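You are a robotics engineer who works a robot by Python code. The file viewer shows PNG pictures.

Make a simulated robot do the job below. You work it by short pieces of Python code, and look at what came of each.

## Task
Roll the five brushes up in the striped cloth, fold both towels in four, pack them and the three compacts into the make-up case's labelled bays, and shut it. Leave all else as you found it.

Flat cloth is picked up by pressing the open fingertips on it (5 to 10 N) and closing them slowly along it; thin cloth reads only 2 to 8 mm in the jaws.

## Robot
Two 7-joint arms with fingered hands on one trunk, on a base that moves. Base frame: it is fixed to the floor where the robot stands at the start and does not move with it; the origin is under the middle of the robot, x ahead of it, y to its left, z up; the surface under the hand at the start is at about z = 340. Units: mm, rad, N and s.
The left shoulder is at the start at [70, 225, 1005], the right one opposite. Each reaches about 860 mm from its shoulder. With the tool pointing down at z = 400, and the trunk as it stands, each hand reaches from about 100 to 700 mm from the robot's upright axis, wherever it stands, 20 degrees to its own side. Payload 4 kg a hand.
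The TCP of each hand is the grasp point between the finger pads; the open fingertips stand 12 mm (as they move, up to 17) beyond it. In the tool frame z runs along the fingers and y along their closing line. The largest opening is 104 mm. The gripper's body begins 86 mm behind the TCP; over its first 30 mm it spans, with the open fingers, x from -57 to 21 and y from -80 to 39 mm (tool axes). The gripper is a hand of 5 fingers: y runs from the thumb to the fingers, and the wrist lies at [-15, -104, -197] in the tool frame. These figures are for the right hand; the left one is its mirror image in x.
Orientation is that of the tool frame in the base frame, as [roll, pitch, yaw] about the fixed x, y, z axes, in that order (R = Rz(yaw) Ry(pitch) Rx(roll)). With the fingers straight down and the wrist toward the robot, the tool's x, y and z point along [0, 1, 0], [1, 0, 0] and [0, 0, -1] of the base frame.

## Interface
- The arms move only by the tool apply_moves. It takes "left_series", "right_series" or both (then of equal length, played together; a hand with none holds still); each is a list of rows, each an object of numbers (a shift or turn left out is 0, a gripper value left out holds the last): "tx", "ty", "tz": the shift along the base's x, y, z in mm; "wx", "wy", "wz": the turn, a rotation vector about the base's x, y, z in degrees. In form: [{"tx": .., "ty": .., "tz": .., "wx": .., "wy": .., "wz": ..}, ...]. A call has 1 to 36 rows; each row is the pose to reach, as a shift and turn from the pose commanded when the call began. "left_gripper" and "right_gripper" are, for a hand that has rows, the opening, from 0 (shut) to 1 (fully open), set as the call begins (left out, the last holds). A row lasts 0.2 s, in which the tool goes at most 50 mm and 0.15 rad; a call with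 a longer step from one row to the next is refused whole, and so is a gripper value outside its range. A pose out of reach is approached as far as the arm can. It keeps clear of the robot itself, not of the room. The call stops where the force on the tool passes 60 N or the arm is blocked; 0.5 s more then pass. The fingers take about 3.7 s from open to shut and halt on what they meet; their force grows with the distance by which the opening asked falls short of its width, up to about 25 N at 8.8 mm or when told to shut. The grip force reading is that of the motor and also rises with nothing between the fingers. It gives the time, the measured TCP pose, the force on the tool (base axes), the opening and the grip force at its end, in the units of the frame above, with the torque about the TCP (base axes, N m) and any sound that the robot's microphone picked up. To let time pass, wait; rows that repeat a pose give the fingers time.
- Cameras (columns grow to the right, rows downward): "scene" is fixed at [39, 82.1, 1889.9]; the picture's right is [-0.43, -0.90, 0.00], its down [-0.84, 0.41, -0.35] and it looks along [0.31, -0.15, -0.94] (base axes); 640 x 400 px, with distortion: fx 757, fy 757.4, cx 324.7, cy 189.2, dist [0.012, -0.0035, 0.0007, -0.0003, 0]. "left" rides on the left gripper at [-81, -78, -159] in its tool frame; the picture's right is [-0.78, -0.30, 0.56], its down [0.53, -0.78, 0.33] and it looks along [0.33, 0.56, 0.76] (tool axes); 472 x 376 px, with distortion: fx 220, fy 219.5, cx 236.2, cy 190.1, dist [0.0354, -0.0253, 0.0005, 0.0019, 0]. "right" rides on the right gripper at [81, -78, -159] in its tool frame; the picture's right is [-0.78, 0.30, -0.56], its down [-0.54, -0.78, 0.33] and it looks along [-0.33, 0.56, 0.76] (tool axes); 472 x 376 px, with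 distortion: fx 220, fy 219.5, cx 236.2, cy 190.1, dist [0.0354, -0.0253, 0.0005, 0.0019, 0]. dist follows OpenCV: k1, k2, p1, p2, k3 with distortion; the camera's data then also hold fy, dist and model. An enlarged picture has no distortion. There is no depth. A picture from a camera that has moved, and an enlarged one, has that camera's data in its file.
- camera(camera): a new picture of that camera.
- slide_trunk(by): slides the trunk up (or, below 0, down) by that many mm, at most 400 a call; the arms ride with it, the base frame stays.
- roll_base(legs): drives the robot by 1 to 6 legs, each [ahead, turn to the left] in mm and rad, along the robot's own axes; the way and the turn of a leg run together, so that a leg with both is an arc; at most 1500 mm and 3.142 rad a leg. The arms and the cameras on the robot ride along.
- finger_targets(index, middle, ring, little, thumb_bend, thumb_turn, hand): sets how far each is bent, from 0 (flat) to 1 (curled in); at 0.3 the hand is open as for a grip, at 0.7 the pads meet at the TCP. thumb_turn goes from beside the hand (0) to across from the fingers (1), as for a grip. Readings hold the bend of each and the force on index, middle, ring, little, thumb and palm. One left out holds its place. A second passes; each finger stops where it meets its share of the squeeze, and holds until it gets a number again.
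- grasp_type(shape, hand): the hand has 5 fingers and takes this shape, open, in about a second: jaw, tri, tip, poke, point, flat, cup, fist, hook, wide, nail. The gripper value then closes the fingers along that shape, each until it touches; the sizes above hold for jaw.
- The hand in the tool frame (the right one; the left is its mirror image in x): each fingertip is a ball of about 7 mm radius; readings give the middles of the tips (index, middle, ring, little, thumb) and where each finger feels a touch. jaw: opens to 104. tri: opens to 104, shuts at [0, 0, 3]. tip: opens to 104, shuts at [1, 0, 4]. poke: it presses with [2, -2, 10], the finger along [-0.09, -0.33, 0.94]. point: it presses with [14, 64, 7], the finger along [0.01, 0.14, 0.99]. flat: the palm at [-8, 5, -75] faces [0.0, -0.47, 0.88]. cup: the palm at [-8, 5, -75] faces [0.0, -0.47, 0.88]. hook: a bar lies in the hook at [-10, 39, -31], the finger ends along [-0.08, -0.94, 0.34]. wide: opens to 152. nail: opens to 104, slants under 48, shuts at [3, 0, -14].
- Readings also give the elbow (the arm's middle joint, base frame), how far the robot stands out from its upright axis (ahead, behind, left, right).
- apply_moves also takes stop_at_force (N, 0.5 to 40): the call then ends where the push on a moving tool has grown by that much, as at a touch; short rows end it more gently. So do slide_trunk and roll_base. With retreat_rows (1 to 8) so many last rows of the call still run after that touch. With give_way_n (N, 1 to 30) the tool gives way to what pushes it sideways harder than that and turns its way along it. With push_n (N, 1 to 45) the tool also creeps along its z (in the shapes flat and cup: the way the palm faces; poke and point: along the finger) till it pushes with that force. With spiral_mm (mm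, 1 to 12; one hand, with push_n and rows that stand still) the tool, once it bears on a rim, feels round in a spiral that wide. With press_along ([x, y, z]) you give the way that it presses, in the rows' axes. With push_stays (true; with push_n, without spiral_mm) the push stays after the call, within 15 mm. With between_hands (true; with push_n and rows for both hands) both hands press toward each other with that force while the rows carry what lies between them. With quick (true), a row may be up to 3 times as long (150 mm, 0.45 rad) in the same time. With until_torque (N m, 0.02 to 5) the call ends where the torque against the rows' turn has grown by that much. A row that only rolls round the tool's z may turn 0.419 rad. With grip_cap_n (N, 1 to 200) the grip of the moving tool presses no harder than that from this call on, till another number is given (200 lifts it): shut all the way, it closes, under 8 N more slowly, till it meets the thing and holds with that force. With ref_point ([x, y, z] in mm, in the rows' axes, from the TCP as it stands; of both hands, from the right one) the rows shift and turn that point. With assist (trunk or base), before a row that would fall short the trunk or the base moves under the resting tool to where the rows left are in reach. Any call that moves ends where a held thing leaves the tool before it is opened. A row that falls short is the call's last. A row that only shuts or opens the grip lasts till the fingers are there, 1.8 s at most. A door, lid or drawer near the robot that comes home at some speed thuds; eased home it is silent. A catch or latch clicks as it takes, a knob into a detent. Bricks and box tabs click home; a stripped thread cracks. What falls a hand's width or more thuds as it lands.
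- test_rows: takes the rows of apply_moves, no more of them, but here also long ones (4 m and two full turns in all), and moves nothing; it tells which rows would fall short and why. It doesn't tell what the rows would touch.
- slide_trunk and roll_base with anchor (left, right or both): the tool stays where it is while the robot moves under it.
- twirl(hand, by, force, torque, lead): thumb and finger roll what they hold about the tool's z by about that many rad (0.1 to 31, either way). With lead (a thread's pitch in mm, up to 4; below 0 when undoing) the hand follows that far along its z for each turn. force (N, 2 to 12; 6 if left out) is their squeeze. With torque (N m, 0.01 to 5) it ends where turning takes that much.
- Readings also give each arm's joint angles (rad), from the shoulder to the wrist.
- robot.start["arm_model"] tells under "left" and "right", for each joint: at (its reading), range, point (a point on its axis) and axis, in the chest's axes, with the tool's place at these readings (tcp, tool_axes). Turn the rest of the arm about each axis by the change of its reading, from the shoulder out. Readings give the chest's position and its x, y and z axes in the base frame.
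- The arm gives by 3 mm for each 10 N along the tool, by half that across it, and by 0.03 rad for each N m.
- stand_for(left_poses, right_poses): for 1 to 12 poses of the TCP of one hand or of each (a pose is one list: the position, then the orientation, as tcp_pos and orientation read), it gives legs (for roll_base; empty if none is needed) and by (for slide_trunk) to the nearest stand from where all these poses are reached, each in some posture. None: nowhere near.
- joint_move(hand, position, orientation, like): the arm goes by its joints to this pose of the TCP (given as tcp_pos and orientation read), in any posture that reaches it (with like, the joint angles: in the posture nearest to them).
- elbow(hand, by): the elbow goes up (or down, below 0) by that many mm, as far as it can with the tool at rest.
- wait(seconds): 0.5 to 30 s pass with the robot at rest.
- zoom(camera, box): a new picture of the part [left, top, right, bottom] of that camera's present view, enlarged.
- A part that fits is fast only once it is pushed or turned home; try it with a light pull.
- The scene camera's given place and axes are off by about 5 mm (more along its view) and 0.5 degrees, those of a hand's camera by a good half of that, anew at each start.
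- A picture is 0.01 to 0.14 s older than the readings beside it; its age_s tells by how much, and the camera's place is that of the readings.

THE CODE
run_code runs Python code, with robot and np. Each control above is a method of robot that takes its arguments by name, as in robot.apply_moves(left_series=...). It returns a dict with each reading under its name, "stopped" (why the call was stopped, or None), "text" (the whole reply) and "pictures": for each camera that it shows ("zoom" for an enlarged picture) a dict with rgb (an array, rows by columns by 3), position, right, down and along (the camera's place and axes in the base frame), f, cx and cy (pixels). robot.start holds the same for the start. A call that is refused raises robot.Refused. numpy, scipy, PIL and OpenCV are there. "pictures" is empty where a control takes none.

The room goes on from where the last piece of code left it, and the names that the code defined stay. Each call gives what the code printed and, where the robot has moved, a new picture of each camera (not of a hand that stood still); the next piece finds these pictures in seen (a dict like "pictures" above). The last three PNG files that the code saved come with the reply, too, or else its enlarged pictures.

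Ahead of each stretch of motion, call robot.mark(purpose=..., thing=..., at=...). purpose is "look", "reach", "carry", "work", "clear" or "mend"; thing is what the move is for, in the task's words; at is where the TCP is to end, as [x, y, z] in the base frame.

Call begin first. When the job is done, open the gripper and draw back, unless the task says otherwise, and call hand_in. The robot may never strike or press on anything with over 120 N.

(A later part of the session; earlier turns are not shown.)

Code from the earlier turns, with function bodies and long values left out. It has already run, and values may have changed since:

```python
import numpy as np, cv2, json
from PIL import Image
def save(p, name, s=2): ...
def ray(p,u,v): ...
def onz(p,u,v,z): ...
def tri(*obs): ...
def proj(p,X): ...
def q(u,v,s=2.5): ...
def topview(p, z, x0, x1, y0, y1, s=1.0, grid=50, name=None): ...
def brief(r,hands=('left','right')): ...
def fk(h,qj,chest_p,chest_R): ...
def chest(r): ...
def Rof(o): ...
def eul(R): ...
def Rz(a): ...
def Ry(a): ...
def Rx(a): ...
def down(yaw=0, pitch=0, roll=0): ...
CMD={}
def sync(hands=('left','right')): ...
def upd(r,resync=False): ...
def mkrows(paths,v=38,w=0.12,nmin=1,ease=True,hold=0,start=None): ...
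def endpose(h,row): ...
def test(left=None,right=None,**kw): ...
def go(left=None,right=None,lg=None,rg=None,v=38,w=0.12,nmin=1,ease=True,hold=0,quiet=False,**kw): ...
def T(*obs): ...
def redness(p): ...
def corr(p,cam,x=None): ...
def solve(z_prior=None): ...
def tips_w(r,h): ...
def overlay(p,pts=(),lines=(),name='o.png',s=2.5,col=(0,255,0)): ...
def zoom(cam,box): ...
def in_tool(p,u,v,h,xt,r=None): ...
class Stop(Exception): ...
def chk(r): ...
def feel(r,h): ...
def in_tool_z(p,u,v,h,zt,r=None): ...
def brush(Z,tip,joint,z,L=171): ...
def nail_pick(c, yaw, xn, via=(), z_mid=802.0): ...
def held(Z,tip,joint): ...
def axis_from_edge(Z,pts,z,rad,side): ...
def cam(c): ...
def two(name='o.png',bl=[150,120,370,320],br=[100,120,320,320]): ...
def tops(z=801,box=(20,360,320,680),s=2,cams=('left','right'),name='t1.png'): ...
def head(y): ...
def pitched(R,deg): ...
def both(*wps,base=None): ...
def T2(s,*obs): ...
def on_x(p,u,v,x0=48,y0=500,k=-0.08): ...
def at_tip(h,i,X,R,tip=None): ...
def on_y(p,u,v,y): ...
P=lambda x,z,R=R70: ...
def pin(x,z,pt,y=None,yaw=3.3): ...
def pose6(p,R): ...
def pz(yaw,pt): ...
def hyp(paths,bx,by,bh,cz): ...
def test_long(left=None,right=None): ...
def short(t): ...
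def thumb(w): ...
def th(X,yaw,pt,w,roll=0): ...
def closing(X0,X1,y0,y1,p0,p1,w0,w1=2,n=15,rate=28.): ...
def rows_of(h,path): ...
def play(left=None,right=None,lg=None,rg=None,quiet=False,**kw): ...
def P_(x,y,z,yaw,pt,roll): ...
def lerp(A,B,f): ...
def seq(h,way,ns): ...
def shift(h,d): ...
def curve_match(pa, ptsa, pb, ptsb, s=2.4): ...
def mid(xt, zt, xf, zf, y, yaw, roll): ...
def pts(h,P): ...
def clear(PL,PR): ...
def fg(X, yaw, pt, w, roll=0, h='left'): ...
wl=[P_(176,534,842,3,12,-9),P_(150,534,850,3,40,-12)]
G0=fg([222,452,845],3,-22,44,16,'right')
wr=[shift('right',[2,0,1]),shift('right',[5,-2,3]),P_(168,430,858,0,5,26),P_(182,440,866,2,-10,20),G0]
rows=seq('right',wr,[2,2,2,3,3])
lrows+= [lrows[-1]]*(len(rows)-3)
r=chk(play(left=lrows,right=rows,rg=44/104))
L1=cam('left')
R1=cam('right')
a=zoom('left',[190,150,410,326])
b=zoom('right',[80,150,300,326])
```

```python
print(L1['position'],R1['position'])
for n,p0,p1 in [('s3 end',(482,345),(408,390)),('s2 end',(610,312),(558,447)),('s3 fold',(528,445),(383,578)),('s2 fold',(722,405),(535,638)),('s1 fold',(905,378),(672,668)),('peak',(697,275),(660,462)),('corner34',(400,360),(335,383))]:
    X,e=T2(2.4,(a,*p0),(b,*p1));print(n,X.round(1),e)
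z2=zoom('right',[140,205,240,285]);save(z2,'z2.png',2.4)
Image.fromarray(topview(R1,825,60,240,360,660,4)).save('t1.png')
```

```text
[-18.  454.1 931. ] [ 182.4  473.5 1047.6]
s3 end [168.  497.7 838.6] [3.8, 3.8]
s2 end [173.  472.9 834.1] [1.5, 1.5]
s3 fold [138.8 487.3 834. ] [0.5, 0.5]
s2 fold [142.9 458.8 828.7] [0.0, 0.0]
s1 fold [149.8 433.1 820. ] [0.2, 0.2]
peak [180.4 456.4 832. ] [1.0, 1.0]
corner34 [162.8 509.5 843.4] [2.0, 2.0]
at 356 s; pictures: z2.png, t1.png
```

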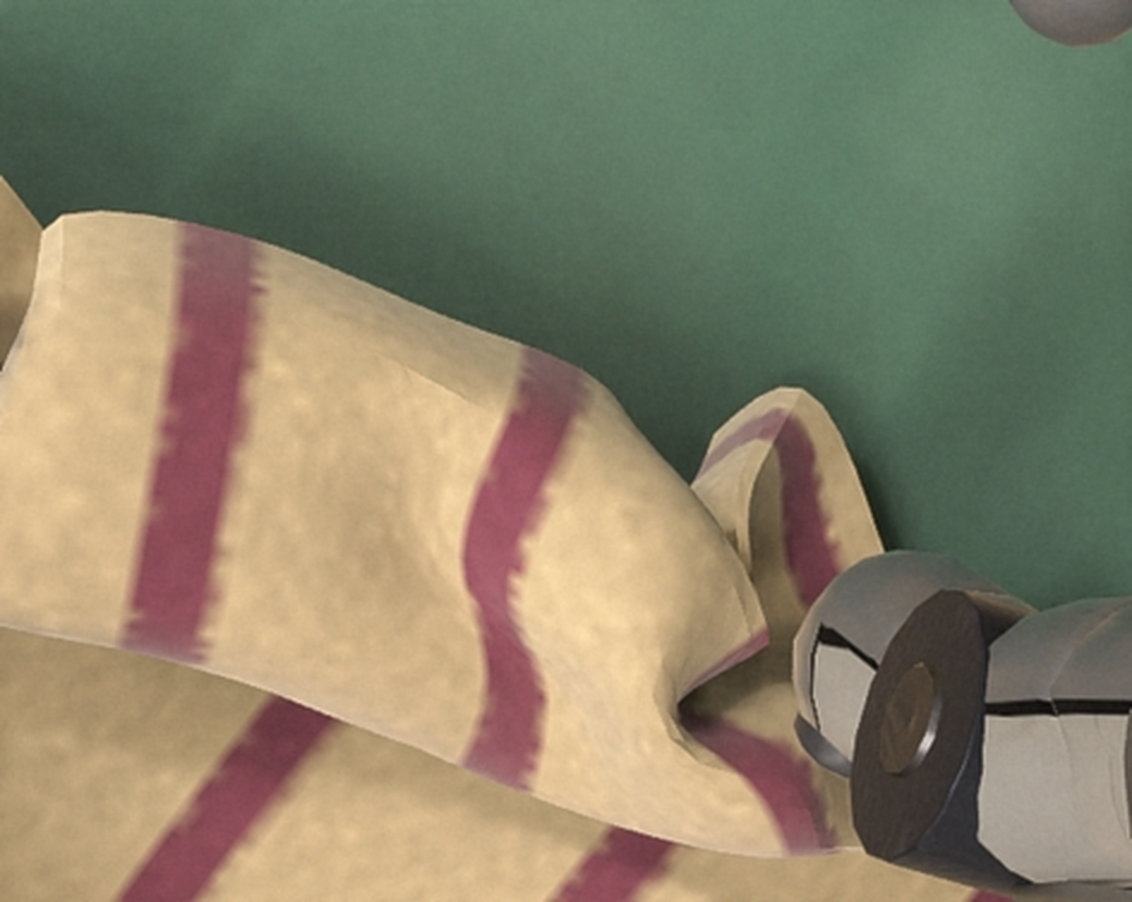

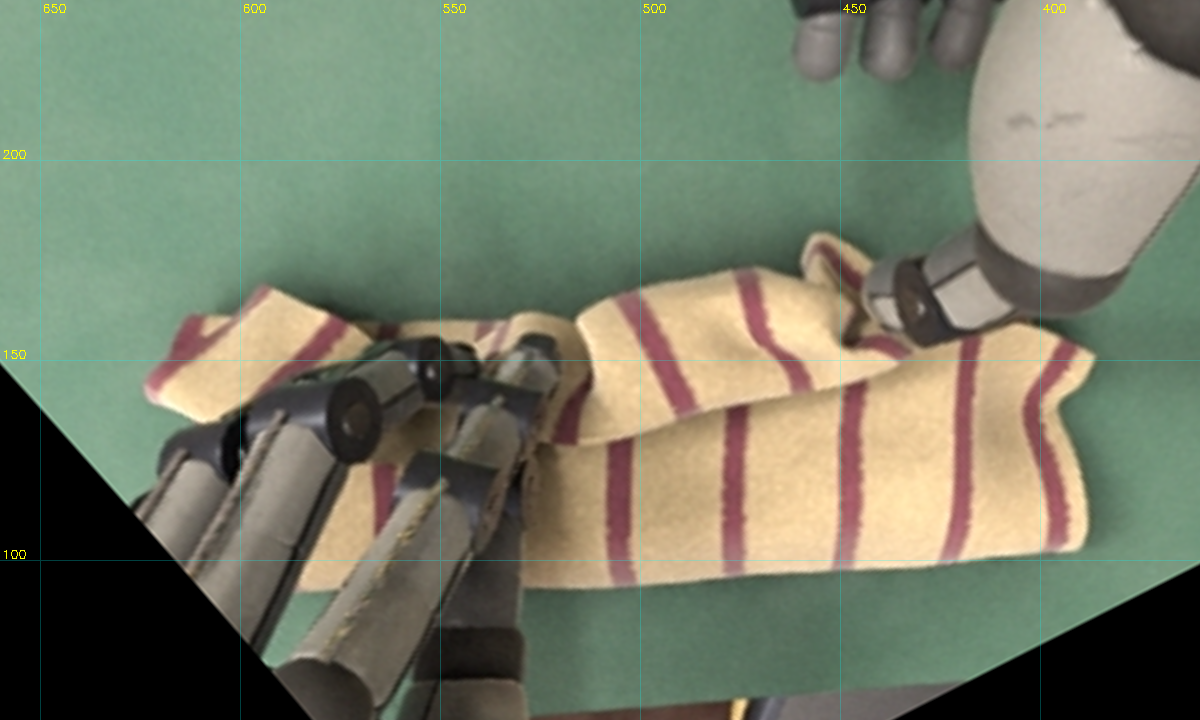

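```python
W=64
G1=fg([205,484,818],3,-35,W,8,'right');G2=fg([190,486,808],3,-37,W,5,'right');G3=fg([164,486,808],3,-37,W,5,'right');G4=fg([162,486,828],3,-37,W,6,'right')
for G in (G1,G2,G3,G4): print(G[0].round(1),clear(CMD['left'],G),'thumb',(G[0]+G[1]@np.array([0,-W/2-7.5,2.5])).round(0))
print(test_long(right=[G1,G2,G3,G4]))
```

```text
[175.2 481.3 843.9] [(186, 'body', 'cam'), (197, 'body', 'body'), (211, 'body', 'mid')] thumb [142. 477. 864.]
[161.1 484.6 835. ] [(170, 'body', 'cam'), (182, 'body', 'body'), (194, 'body', 'mid')] thumb [128. 481. 857.]
[135.1 484.6 835. ] [(151, 'body', 'cam'), (161, 'body', 'body'), (176, 'body', 'mid')] thumb [102. 481. 857.]
[133.1 484.2 855. ] [(164, 'body', 'body'), (166, 'body', 'cam'), (186, 'body', 'mid')] thumb [100. 480. 877.]
every row is in reach
at 356 s; pictures: scene
```

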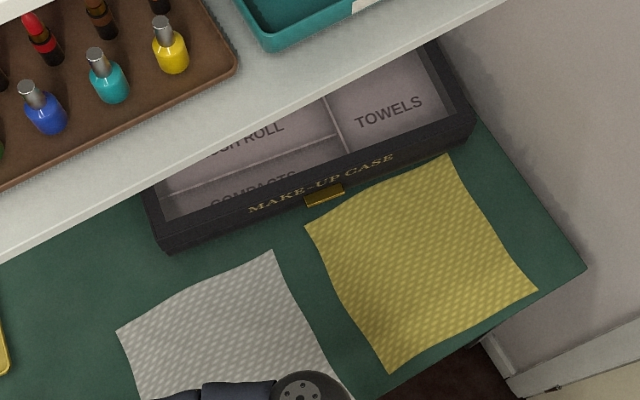

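```python
sync(['right'])
robot.mark(purpose='reach',thing='striped cloth',at=[133,484,855])
rows=seq('right',[G1,G2,G3,G4],[4,2,3,3])
r=chk(play(right=rows,rg=W/104)); feel(r,'right'); feel(r,'left'); print(tips_w(r,'right').round(1))
L1=cam('left');R1=cam('right')
a=zoom('left',[190,130,410,306]);b=zoom('right',[120,140,320,300])
save(a,'l.png',2.4);save(b,'r.png',2.4)
```

```text
t 358.9 stopped: None | base [-340.9, 217.2, 0.292] chest [-343.0, 216.8, 1229.0]
  right pos [133.3, 483.4, 854.6] ori [-2.503, -0.101, 1.622] F [-0.9, -0.4, -0.8] w 62.9 gf 0.1 elbow [67.0, 158.0, 1117.0]
  forces [0.0, 0.1, 0.0, 0.0, 0.0, 0.0] touch None w 62.9 gf 0.1
  forces [0.1, 0.0, 0.0, 0.0, 0.1, 0.0] touch None w 0.0 gf 13.7
[[161.3 493.1 829.1]
 [162.5 476.7 827. ]
 [165.7 459.8 827.3]
 [175.6 445.3 835.3]
 [ 99.8 479.2 875.9]]
at 359 s; pictures: scene, right, l.png, r.png
```

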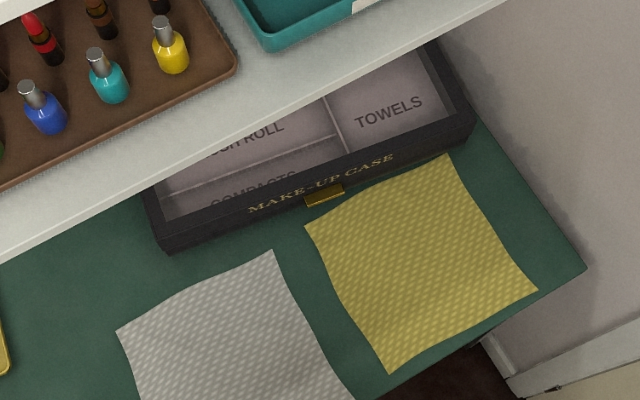

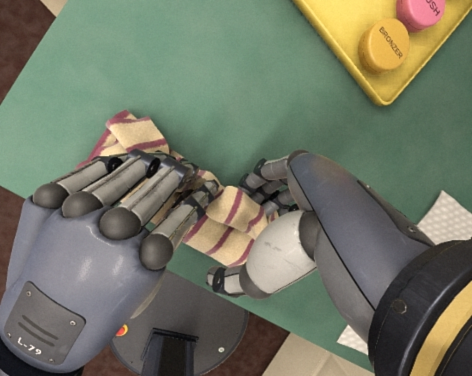

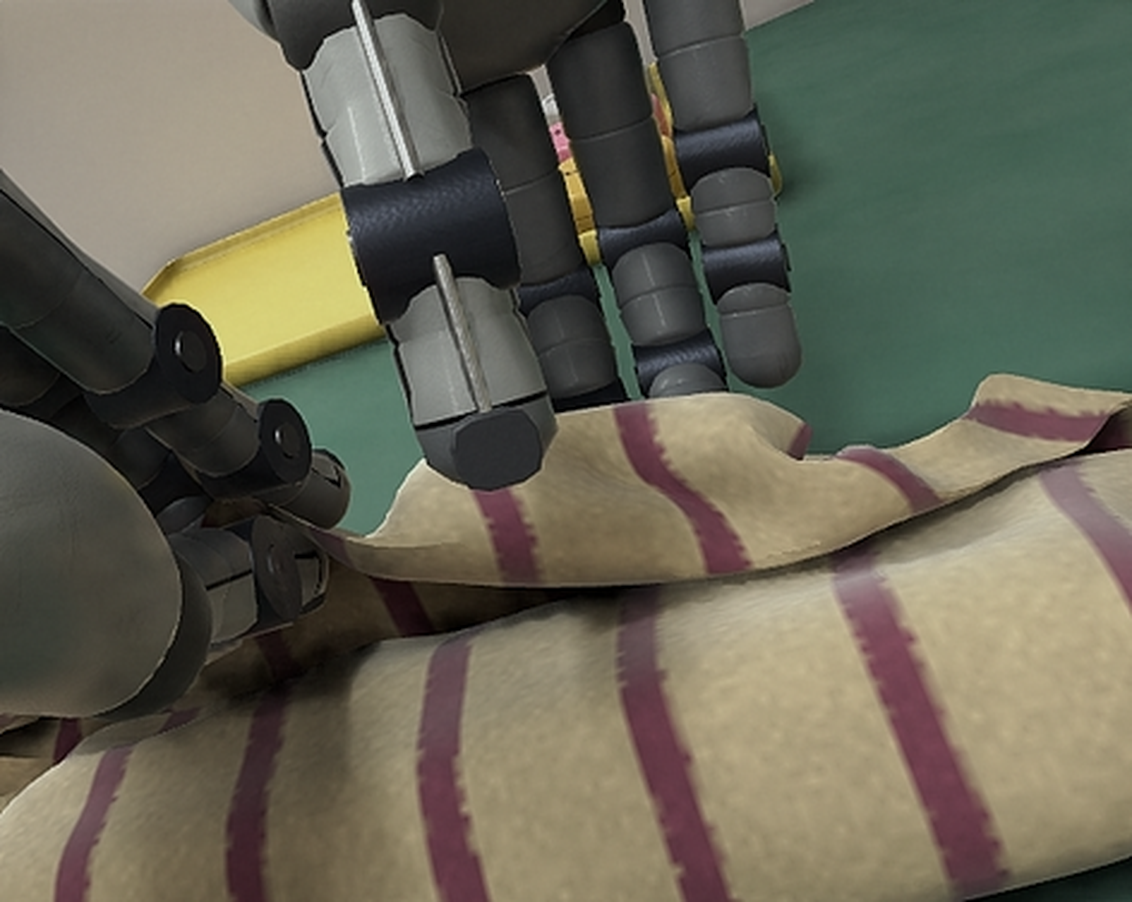

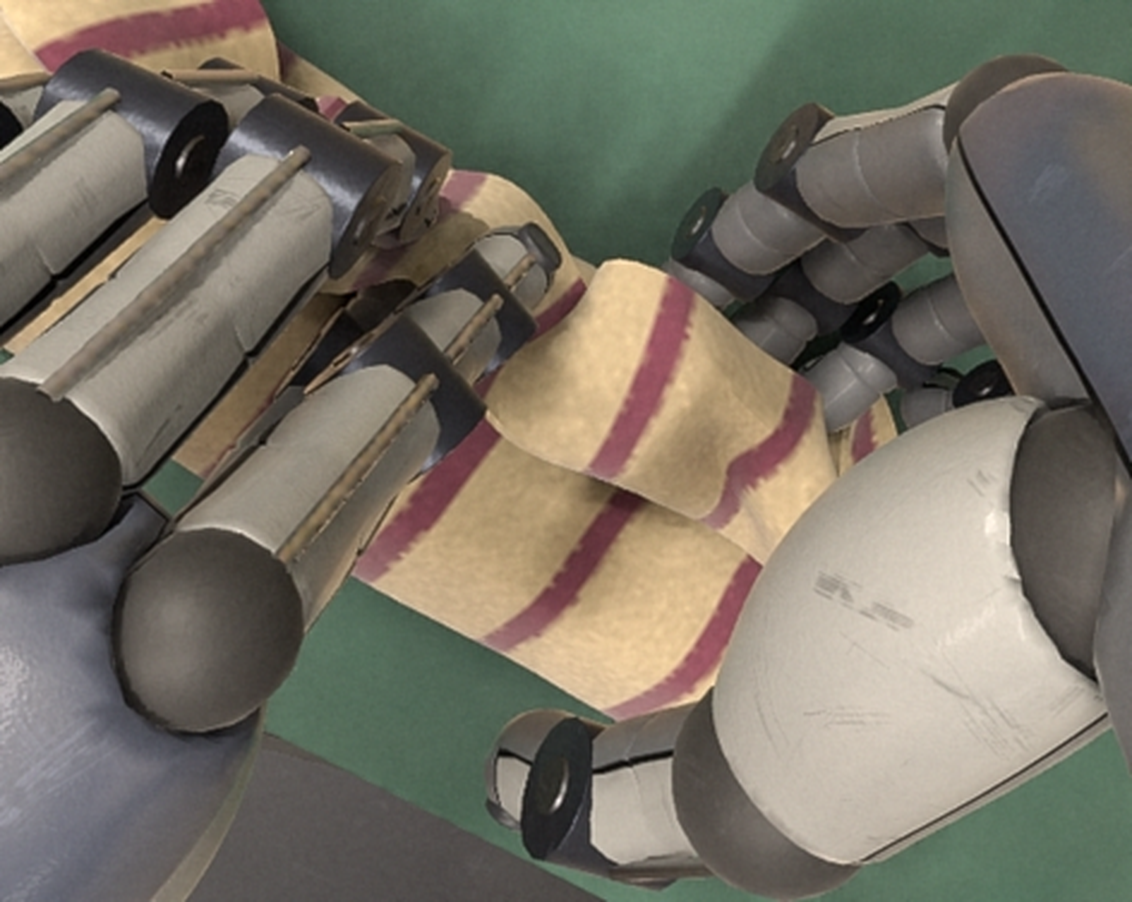

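```python
robot.mark(purpose='work',thing='striped cloth',at=[140,484,868])
p0,R0=CMD['left']; yax=R0[:,1]
lw=[(p0+yax*6,R0),(p0+yax*15+np.array([0,2,0]),R0),P_(146,545,872,3,36,-17),P_(160,566,888,3,15,-24),P_(172,572,888,3,-5,-27)]
lrows=seq('left',lw,[2,3,3,3,3])
H1=fg([160,485,838],3,-36,50,10,'right');H2=fg([153,483,858],3,-33,32,20,'right')
rrows=[CMD['right']]*5+seq('right',[H1,H2],[4,5])
print([clear(u,v)[0] for u,v in zip(lrows,rrows)])
print(test_long(left=lrows,right=rrows))
```

```text
[(162, 'body', 'body'), (160, 'body', 'cam'), (157, 'body', 'cam'), (154, 'body', 'cam'), (152, 'body', 'cam'), (151, 'body', 'cam'), (151, 'body', 'cam'), (151, 'body', 'cam'), (142, 'body', 'cam'), (139, 'body', 'cam'), (119, 'cam', 'cam'), (103, 'cam', 'cam'), (93, 'cam', 'cam'), (90, 'cam', 'cam')]
every row is in reach
at 359 s; pictures: scene
```

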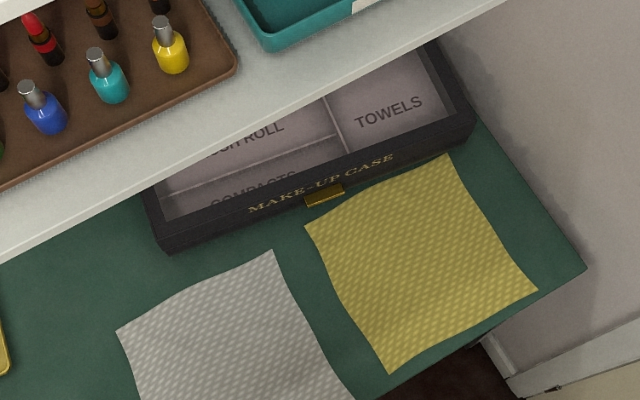

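```python
lrows=seq('left',lw,[2,3,3,4,4]); n=len(lrows)
rrows=[]
for i in range(n):
    t=0.2*(i+1); w=max(32,63-28*t); f=np.clip((i+1-4)/(n-5),0,1); g=(i+1)/n
    rrows.append(fg([162-9*f,485-2*f,828+3*min(1,t)+27*f],3,-37+4*g,w,6+14*g,'right'))
r=chk(play(left=lrows,right=rrows,lg=44/104,rg=32/104)); print(tips_w(r,'right').round(1))
L1=cam('left');R1=cam('right')
save(np.hstack([L1['rgb'],R1['rgb']]),'a.png',2)
a=zoom('left',[190,170,440,370]);b=zoom('right',[120,140,320,300])
save(a,'l.png',2.4);save(b,'r.png',2.4)
```

```text
t 364.4 stopped: None | base [-340.9, 217.2, 0.292] chest [-342.9, 216.9, 1229.6]
  left pos [171.7, 571.5, 888.4] ori [-3.059, 0.472, 1.62] F [0.5, -2.8, -0.5] w 45.1 gf 0.1 elbow [-227.0, 725.0, 1080.0]
  right pos [136.1, 478.4, 873.9] ori [-2.571, -0.348, 1.623] F [0.9, -1.1, 0.9] w 32.8 gf 0.1 elbow [86.0, 89.0, 1105.0]
[[152.  490.2 861.1]
 [153.5 474.9 855.3]
 [157.5 457.6 852.9]
 [165.7 441.7 856.3]
 [114.8 474.1 883.2]]
at 364 s; pictures: scene, right, left, a.png, l.png, r.png
```

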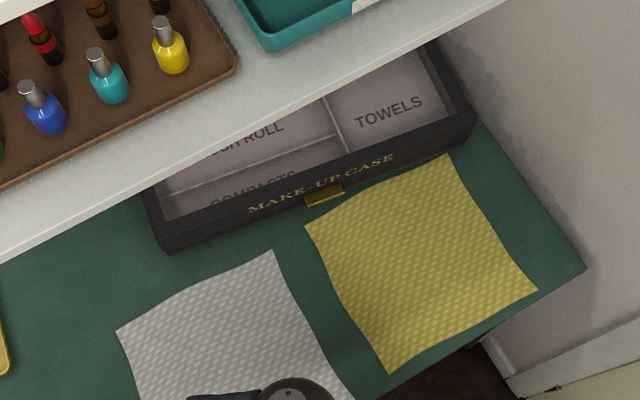

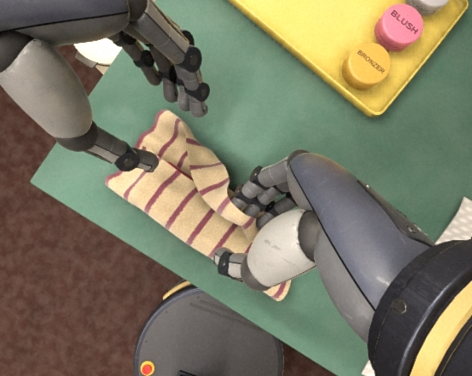

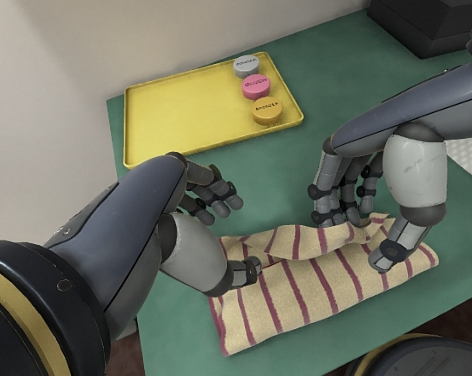

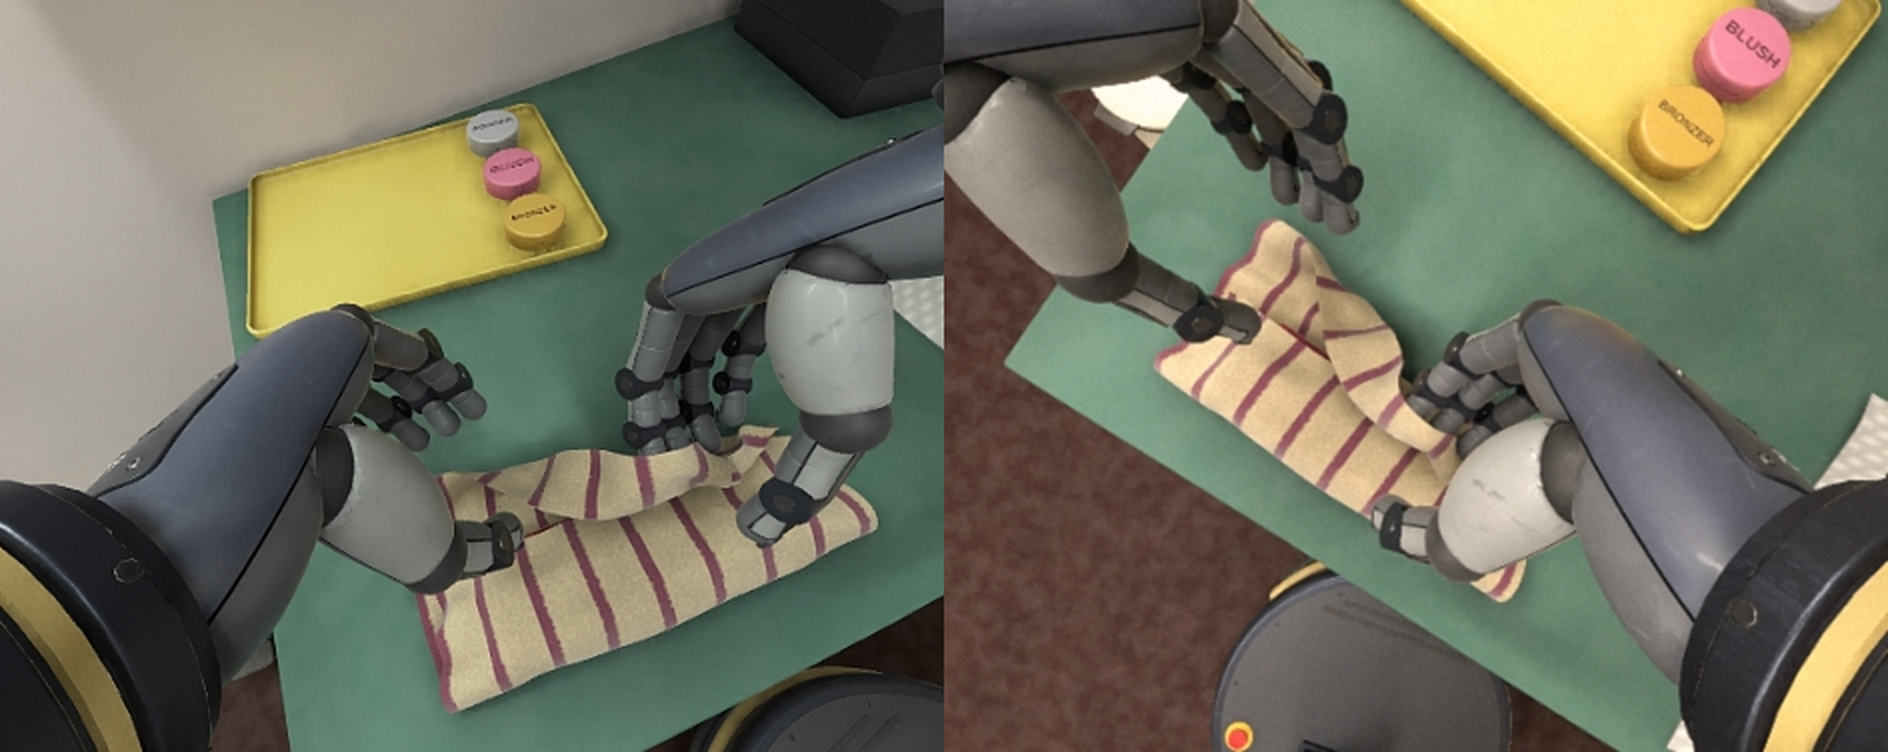

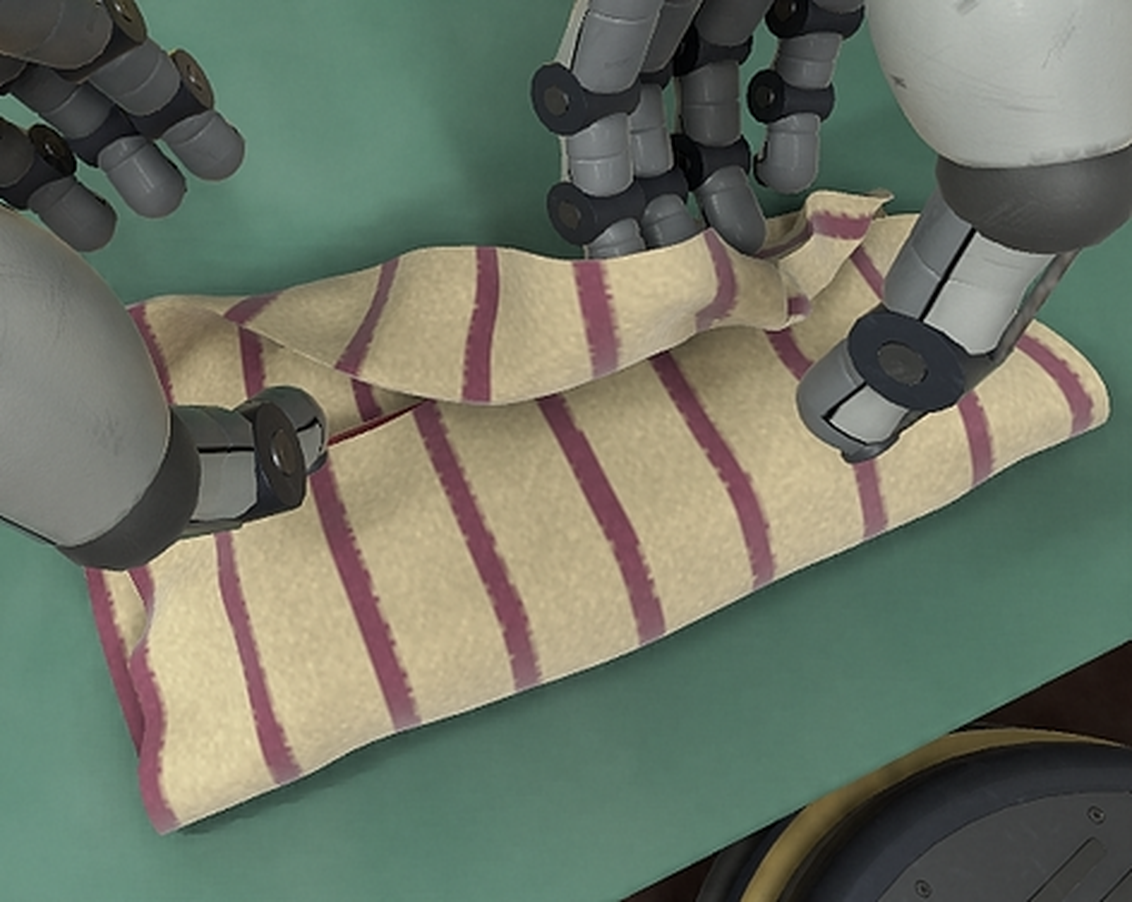

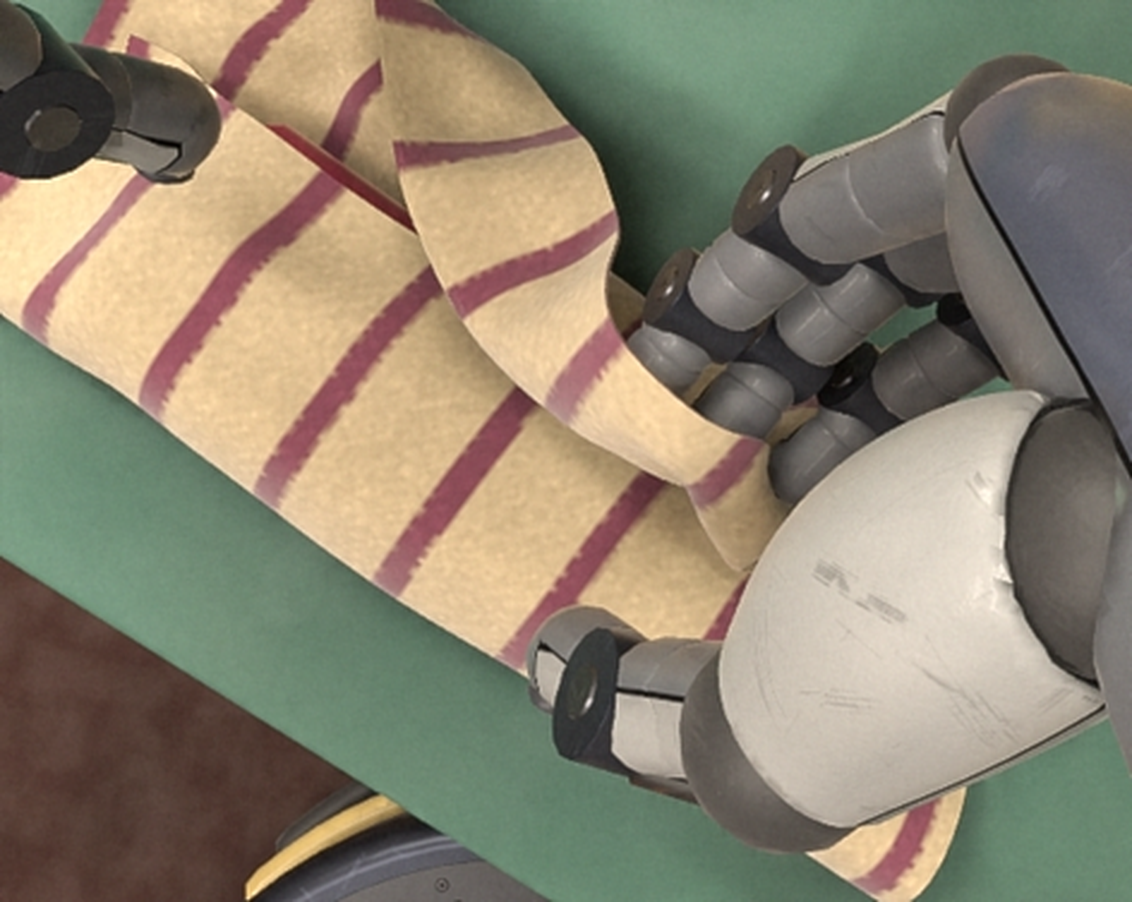

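```python
print(L1['position'],R1['position'])
for n,p0,p1 in [('s5 end',(392,260),(572,132)),('s4 end',(487,248),(614,222)),('s3 end',(590,262),(617,335)),('s2 end',(712,232),(752,440)),('s5 fold',(350,368),(398,155)),('s4 fold',(477,402),(458,303)),('s3 fold',(604,375),(558,412)),('s2 fold',(705,322),(700,497)),('s6 fold',(235,318),(378,8))]:
    X,e=T2(2.4,(a,*p0),(b,*p1));print(n,X.round(1),e)
z2=zoom('right',[185,150,285,230]);save(z2,'z2.png',2.4)
z1=zoom('left',[280,190,400,286]);save(z1,'z1.png',2.4)
```

```text
[ 105.8  569.  1076.3] [ 154.4  494.9 1065.2]
s5 end [181.5 527.8 831.6] [0.1, 0.1]
s4 end [170.8 509.7 851.7] [0.1, 0.1]
s3 end [155.1 497.3 872.9] [0.4, 0.4]
s2 end [154.  470.2 869.4] [1.0, 1.0]
s5 fold [157.8 548.7 841.4] [0.4, 0.4]
s4 fold [142.4 524.2 838.1] [0.9, 0.9]
s3 fold [137.8 497.6 846.4] [1.1, 1.1]
s2 fold [141.2 468.7 841.1] [0.1, 0.1]
s6 fold [178.4 569.9 836.6] [0.6, 0.6]
at 364 s; pictures: z2.png, z1.png
```

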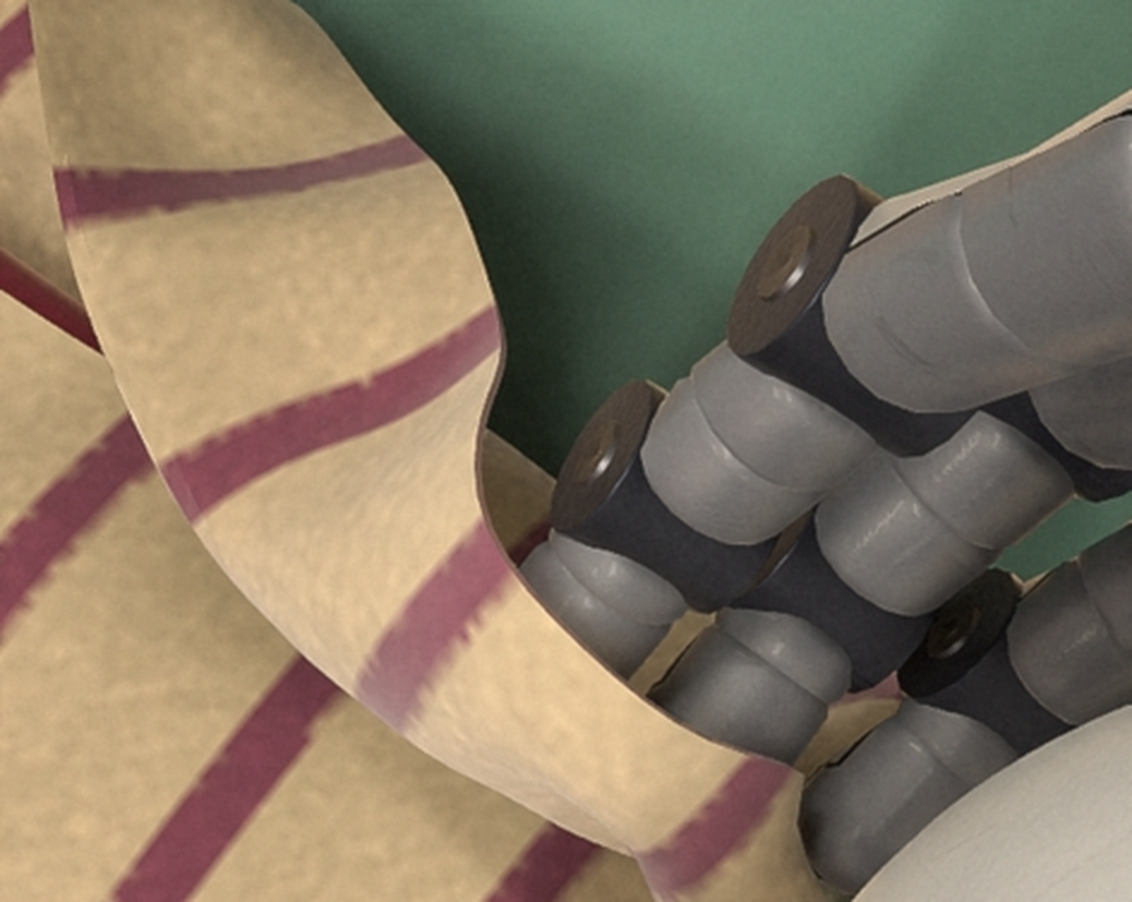

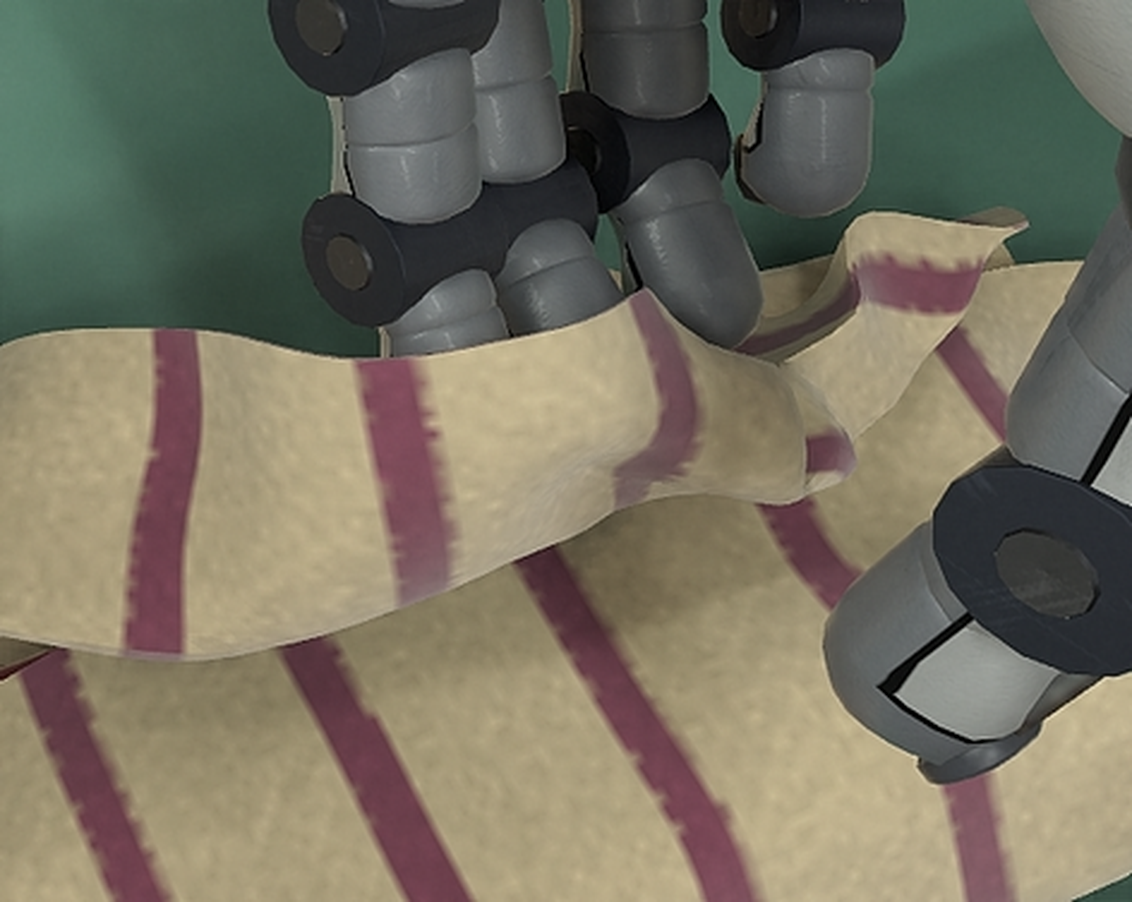

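```python
robot.mark(purpose='work',thing='striped cloth',at=[148,480,868])
rrows=[]
for i in range(10):
    t=0.2*(i+1); w=max(0,32.8-28*t)
    rrows.append(fg([152.7,482.5,858],3,-33,w,20,'right'))
r=chk(play(right=rrows,rg=0,grip_cap_n=14)); feel(r,'right')
K0=fg([215,548,835],3,-30,44,-20)
E=P_(148,480,868,3,2,20)
print(clear(K0,E),test_long(left=[K0],right=[E]))
r=chk(go(left=[P_(190,564,872,3,-16,-25),K0],right=[lerp(CMD['right'],E,0.6),E],nmin=7)); feel(r,'right'); print(tips_w(r,'left').round(1))
L1=cam('left');R1=cam('right')
save(np.hstack([L1['rgb'],R1['rgb']]),'a.png',2)
a=zoom('left',[190,170,410,346]);b=zoom('right',[80,130,300,306])
save(a,'l.png',2.4);save(b,'r.png',2.4)
```

```text
t 366.9 stopped: None | base [-340.9, 217.2, 0.292] chest [-343.0, 217.0, 1229.6]
  right pos [148.6, 482.1, 865.0] ori [-2.57, -0.347, 1.624] F [0.1, -1.8, 2.1] w 0.0 gf 14.1 elbow [83.0, 97.0, 1102.0]
  forces [0.0, 0.0, 0.0, 0.1, 0.0, 0.1] touch None w 0.0 gf 14.1
[(146, 'cam', 'cam'), (159, 'cam', 'body'), (180, 'cam', 'mid')] every row is in reach
t 368.8 stopped: None | base [-340.9, 217.2, 0.292] chest [-342.9, 216.9, 1228.9]
  left pos [191.5, 550.6, 853.0] ori [-2.626, 0.35, 1.618] F [0.9, 0.0, -1.0] w 45.1 gf 0.1 elbow [-115.0, 654.0, 1095.0]
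  right pos [147.6, 480.1, 867.4] ori [3.104, -0.352, 1.619] F [0.7, 0.3, 2.4] w 0.0 gf 14.4 elbow [82.0, 91.0, 1095.0]
  forces [0.0, 0.0, 0.1, 0.0, 0.0, 0.0] touch None w 0.0 gf 14.4
[[215.9 539.7 838.7]
 [215.4 555.9 832.3]
 [215.3 573.  829.3]
 [222.8 589.3 834.3]
 [162.6 553.6 864.2]]
at 369 s; pictures: scene, right, left, a.png, l.png, r.png
```

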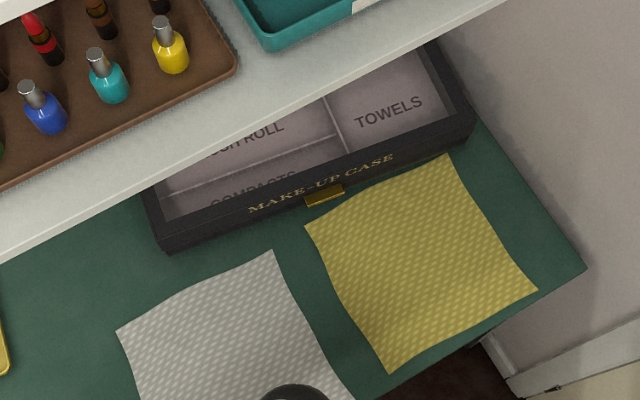

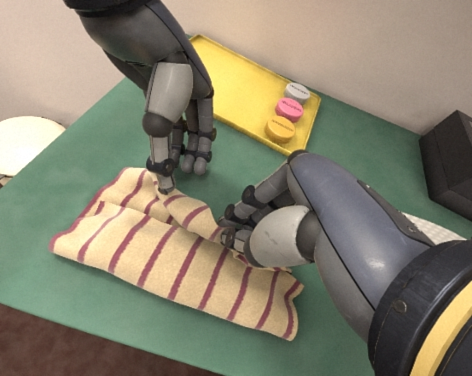

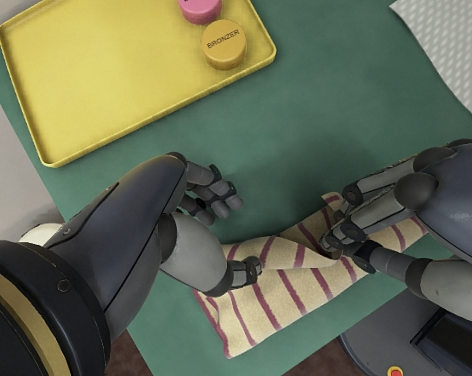

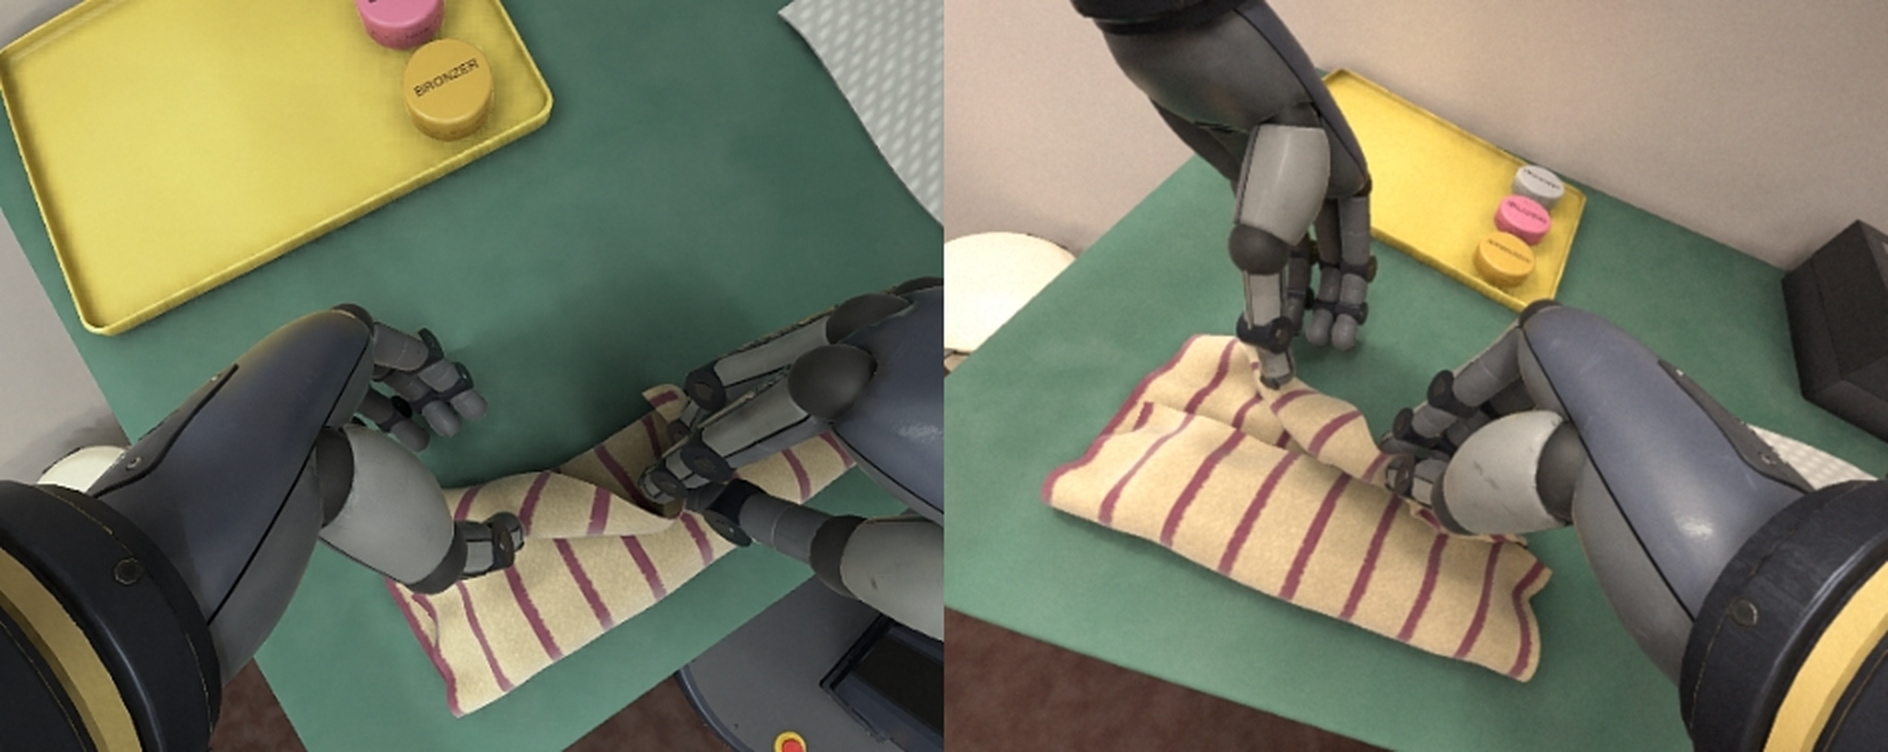

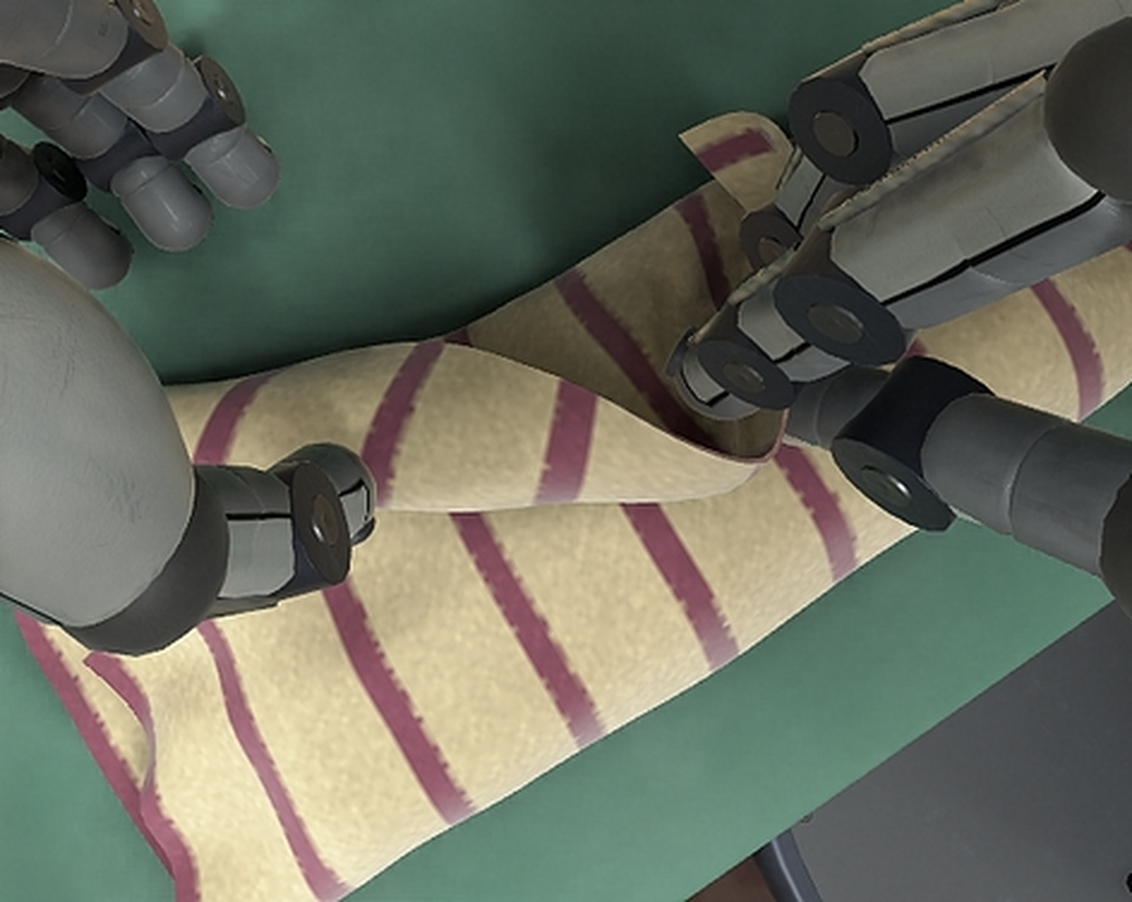

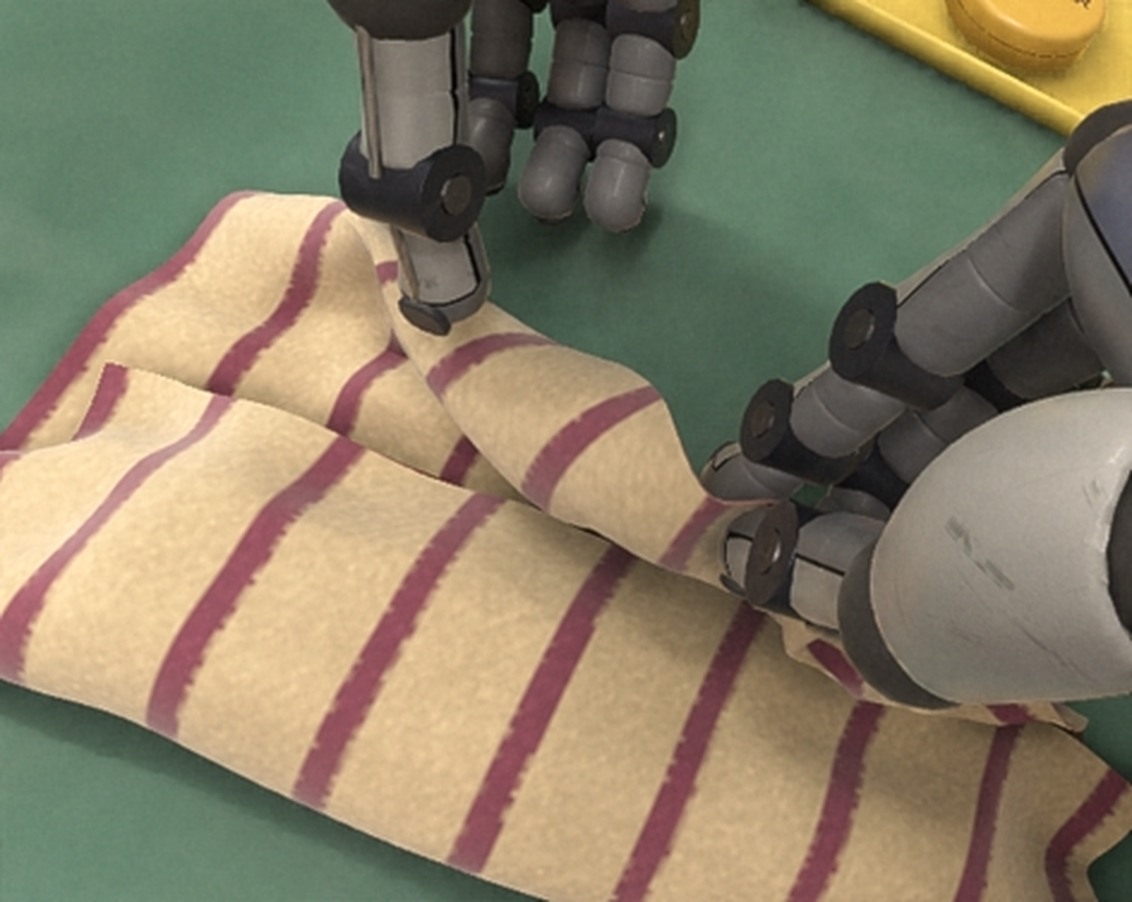

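```python
print(L1['position'],R1['position'])
for n,p0,p1 in [('s4 end',(580,388),(653,392)),('s5 end',(432,342),(545,340)),('s4 fold',(557,502),(535,503)),('s5 fold',(375,500),(435,390)),('s3 end',(765,458),(715,503))]:
    X,e=T2(2.4,(a,*p0),(b,*p1));print(n,X.round(1),e)
Image.fromarray(topview(L1,825,60,240,360,660,4)).save('t1.png')
```

```text
[ 203.1  533.3 1050.7] [  62.   497.8 1040. ]
s4 end [158.1 509.1 868. ] [0.5, 0.5]
s5 end [170.9 528.9 848.7] [5.1, 5.1]
s4 fold [139.  519.9 848.9] [0.7, 0.7]
s5 fold [153.  546.9 843.9] [0.5, 0.5]
s3 end [139.2 492.2 877.9] [0.3, 0.3]
at 369 s; pictures: t1.png
```

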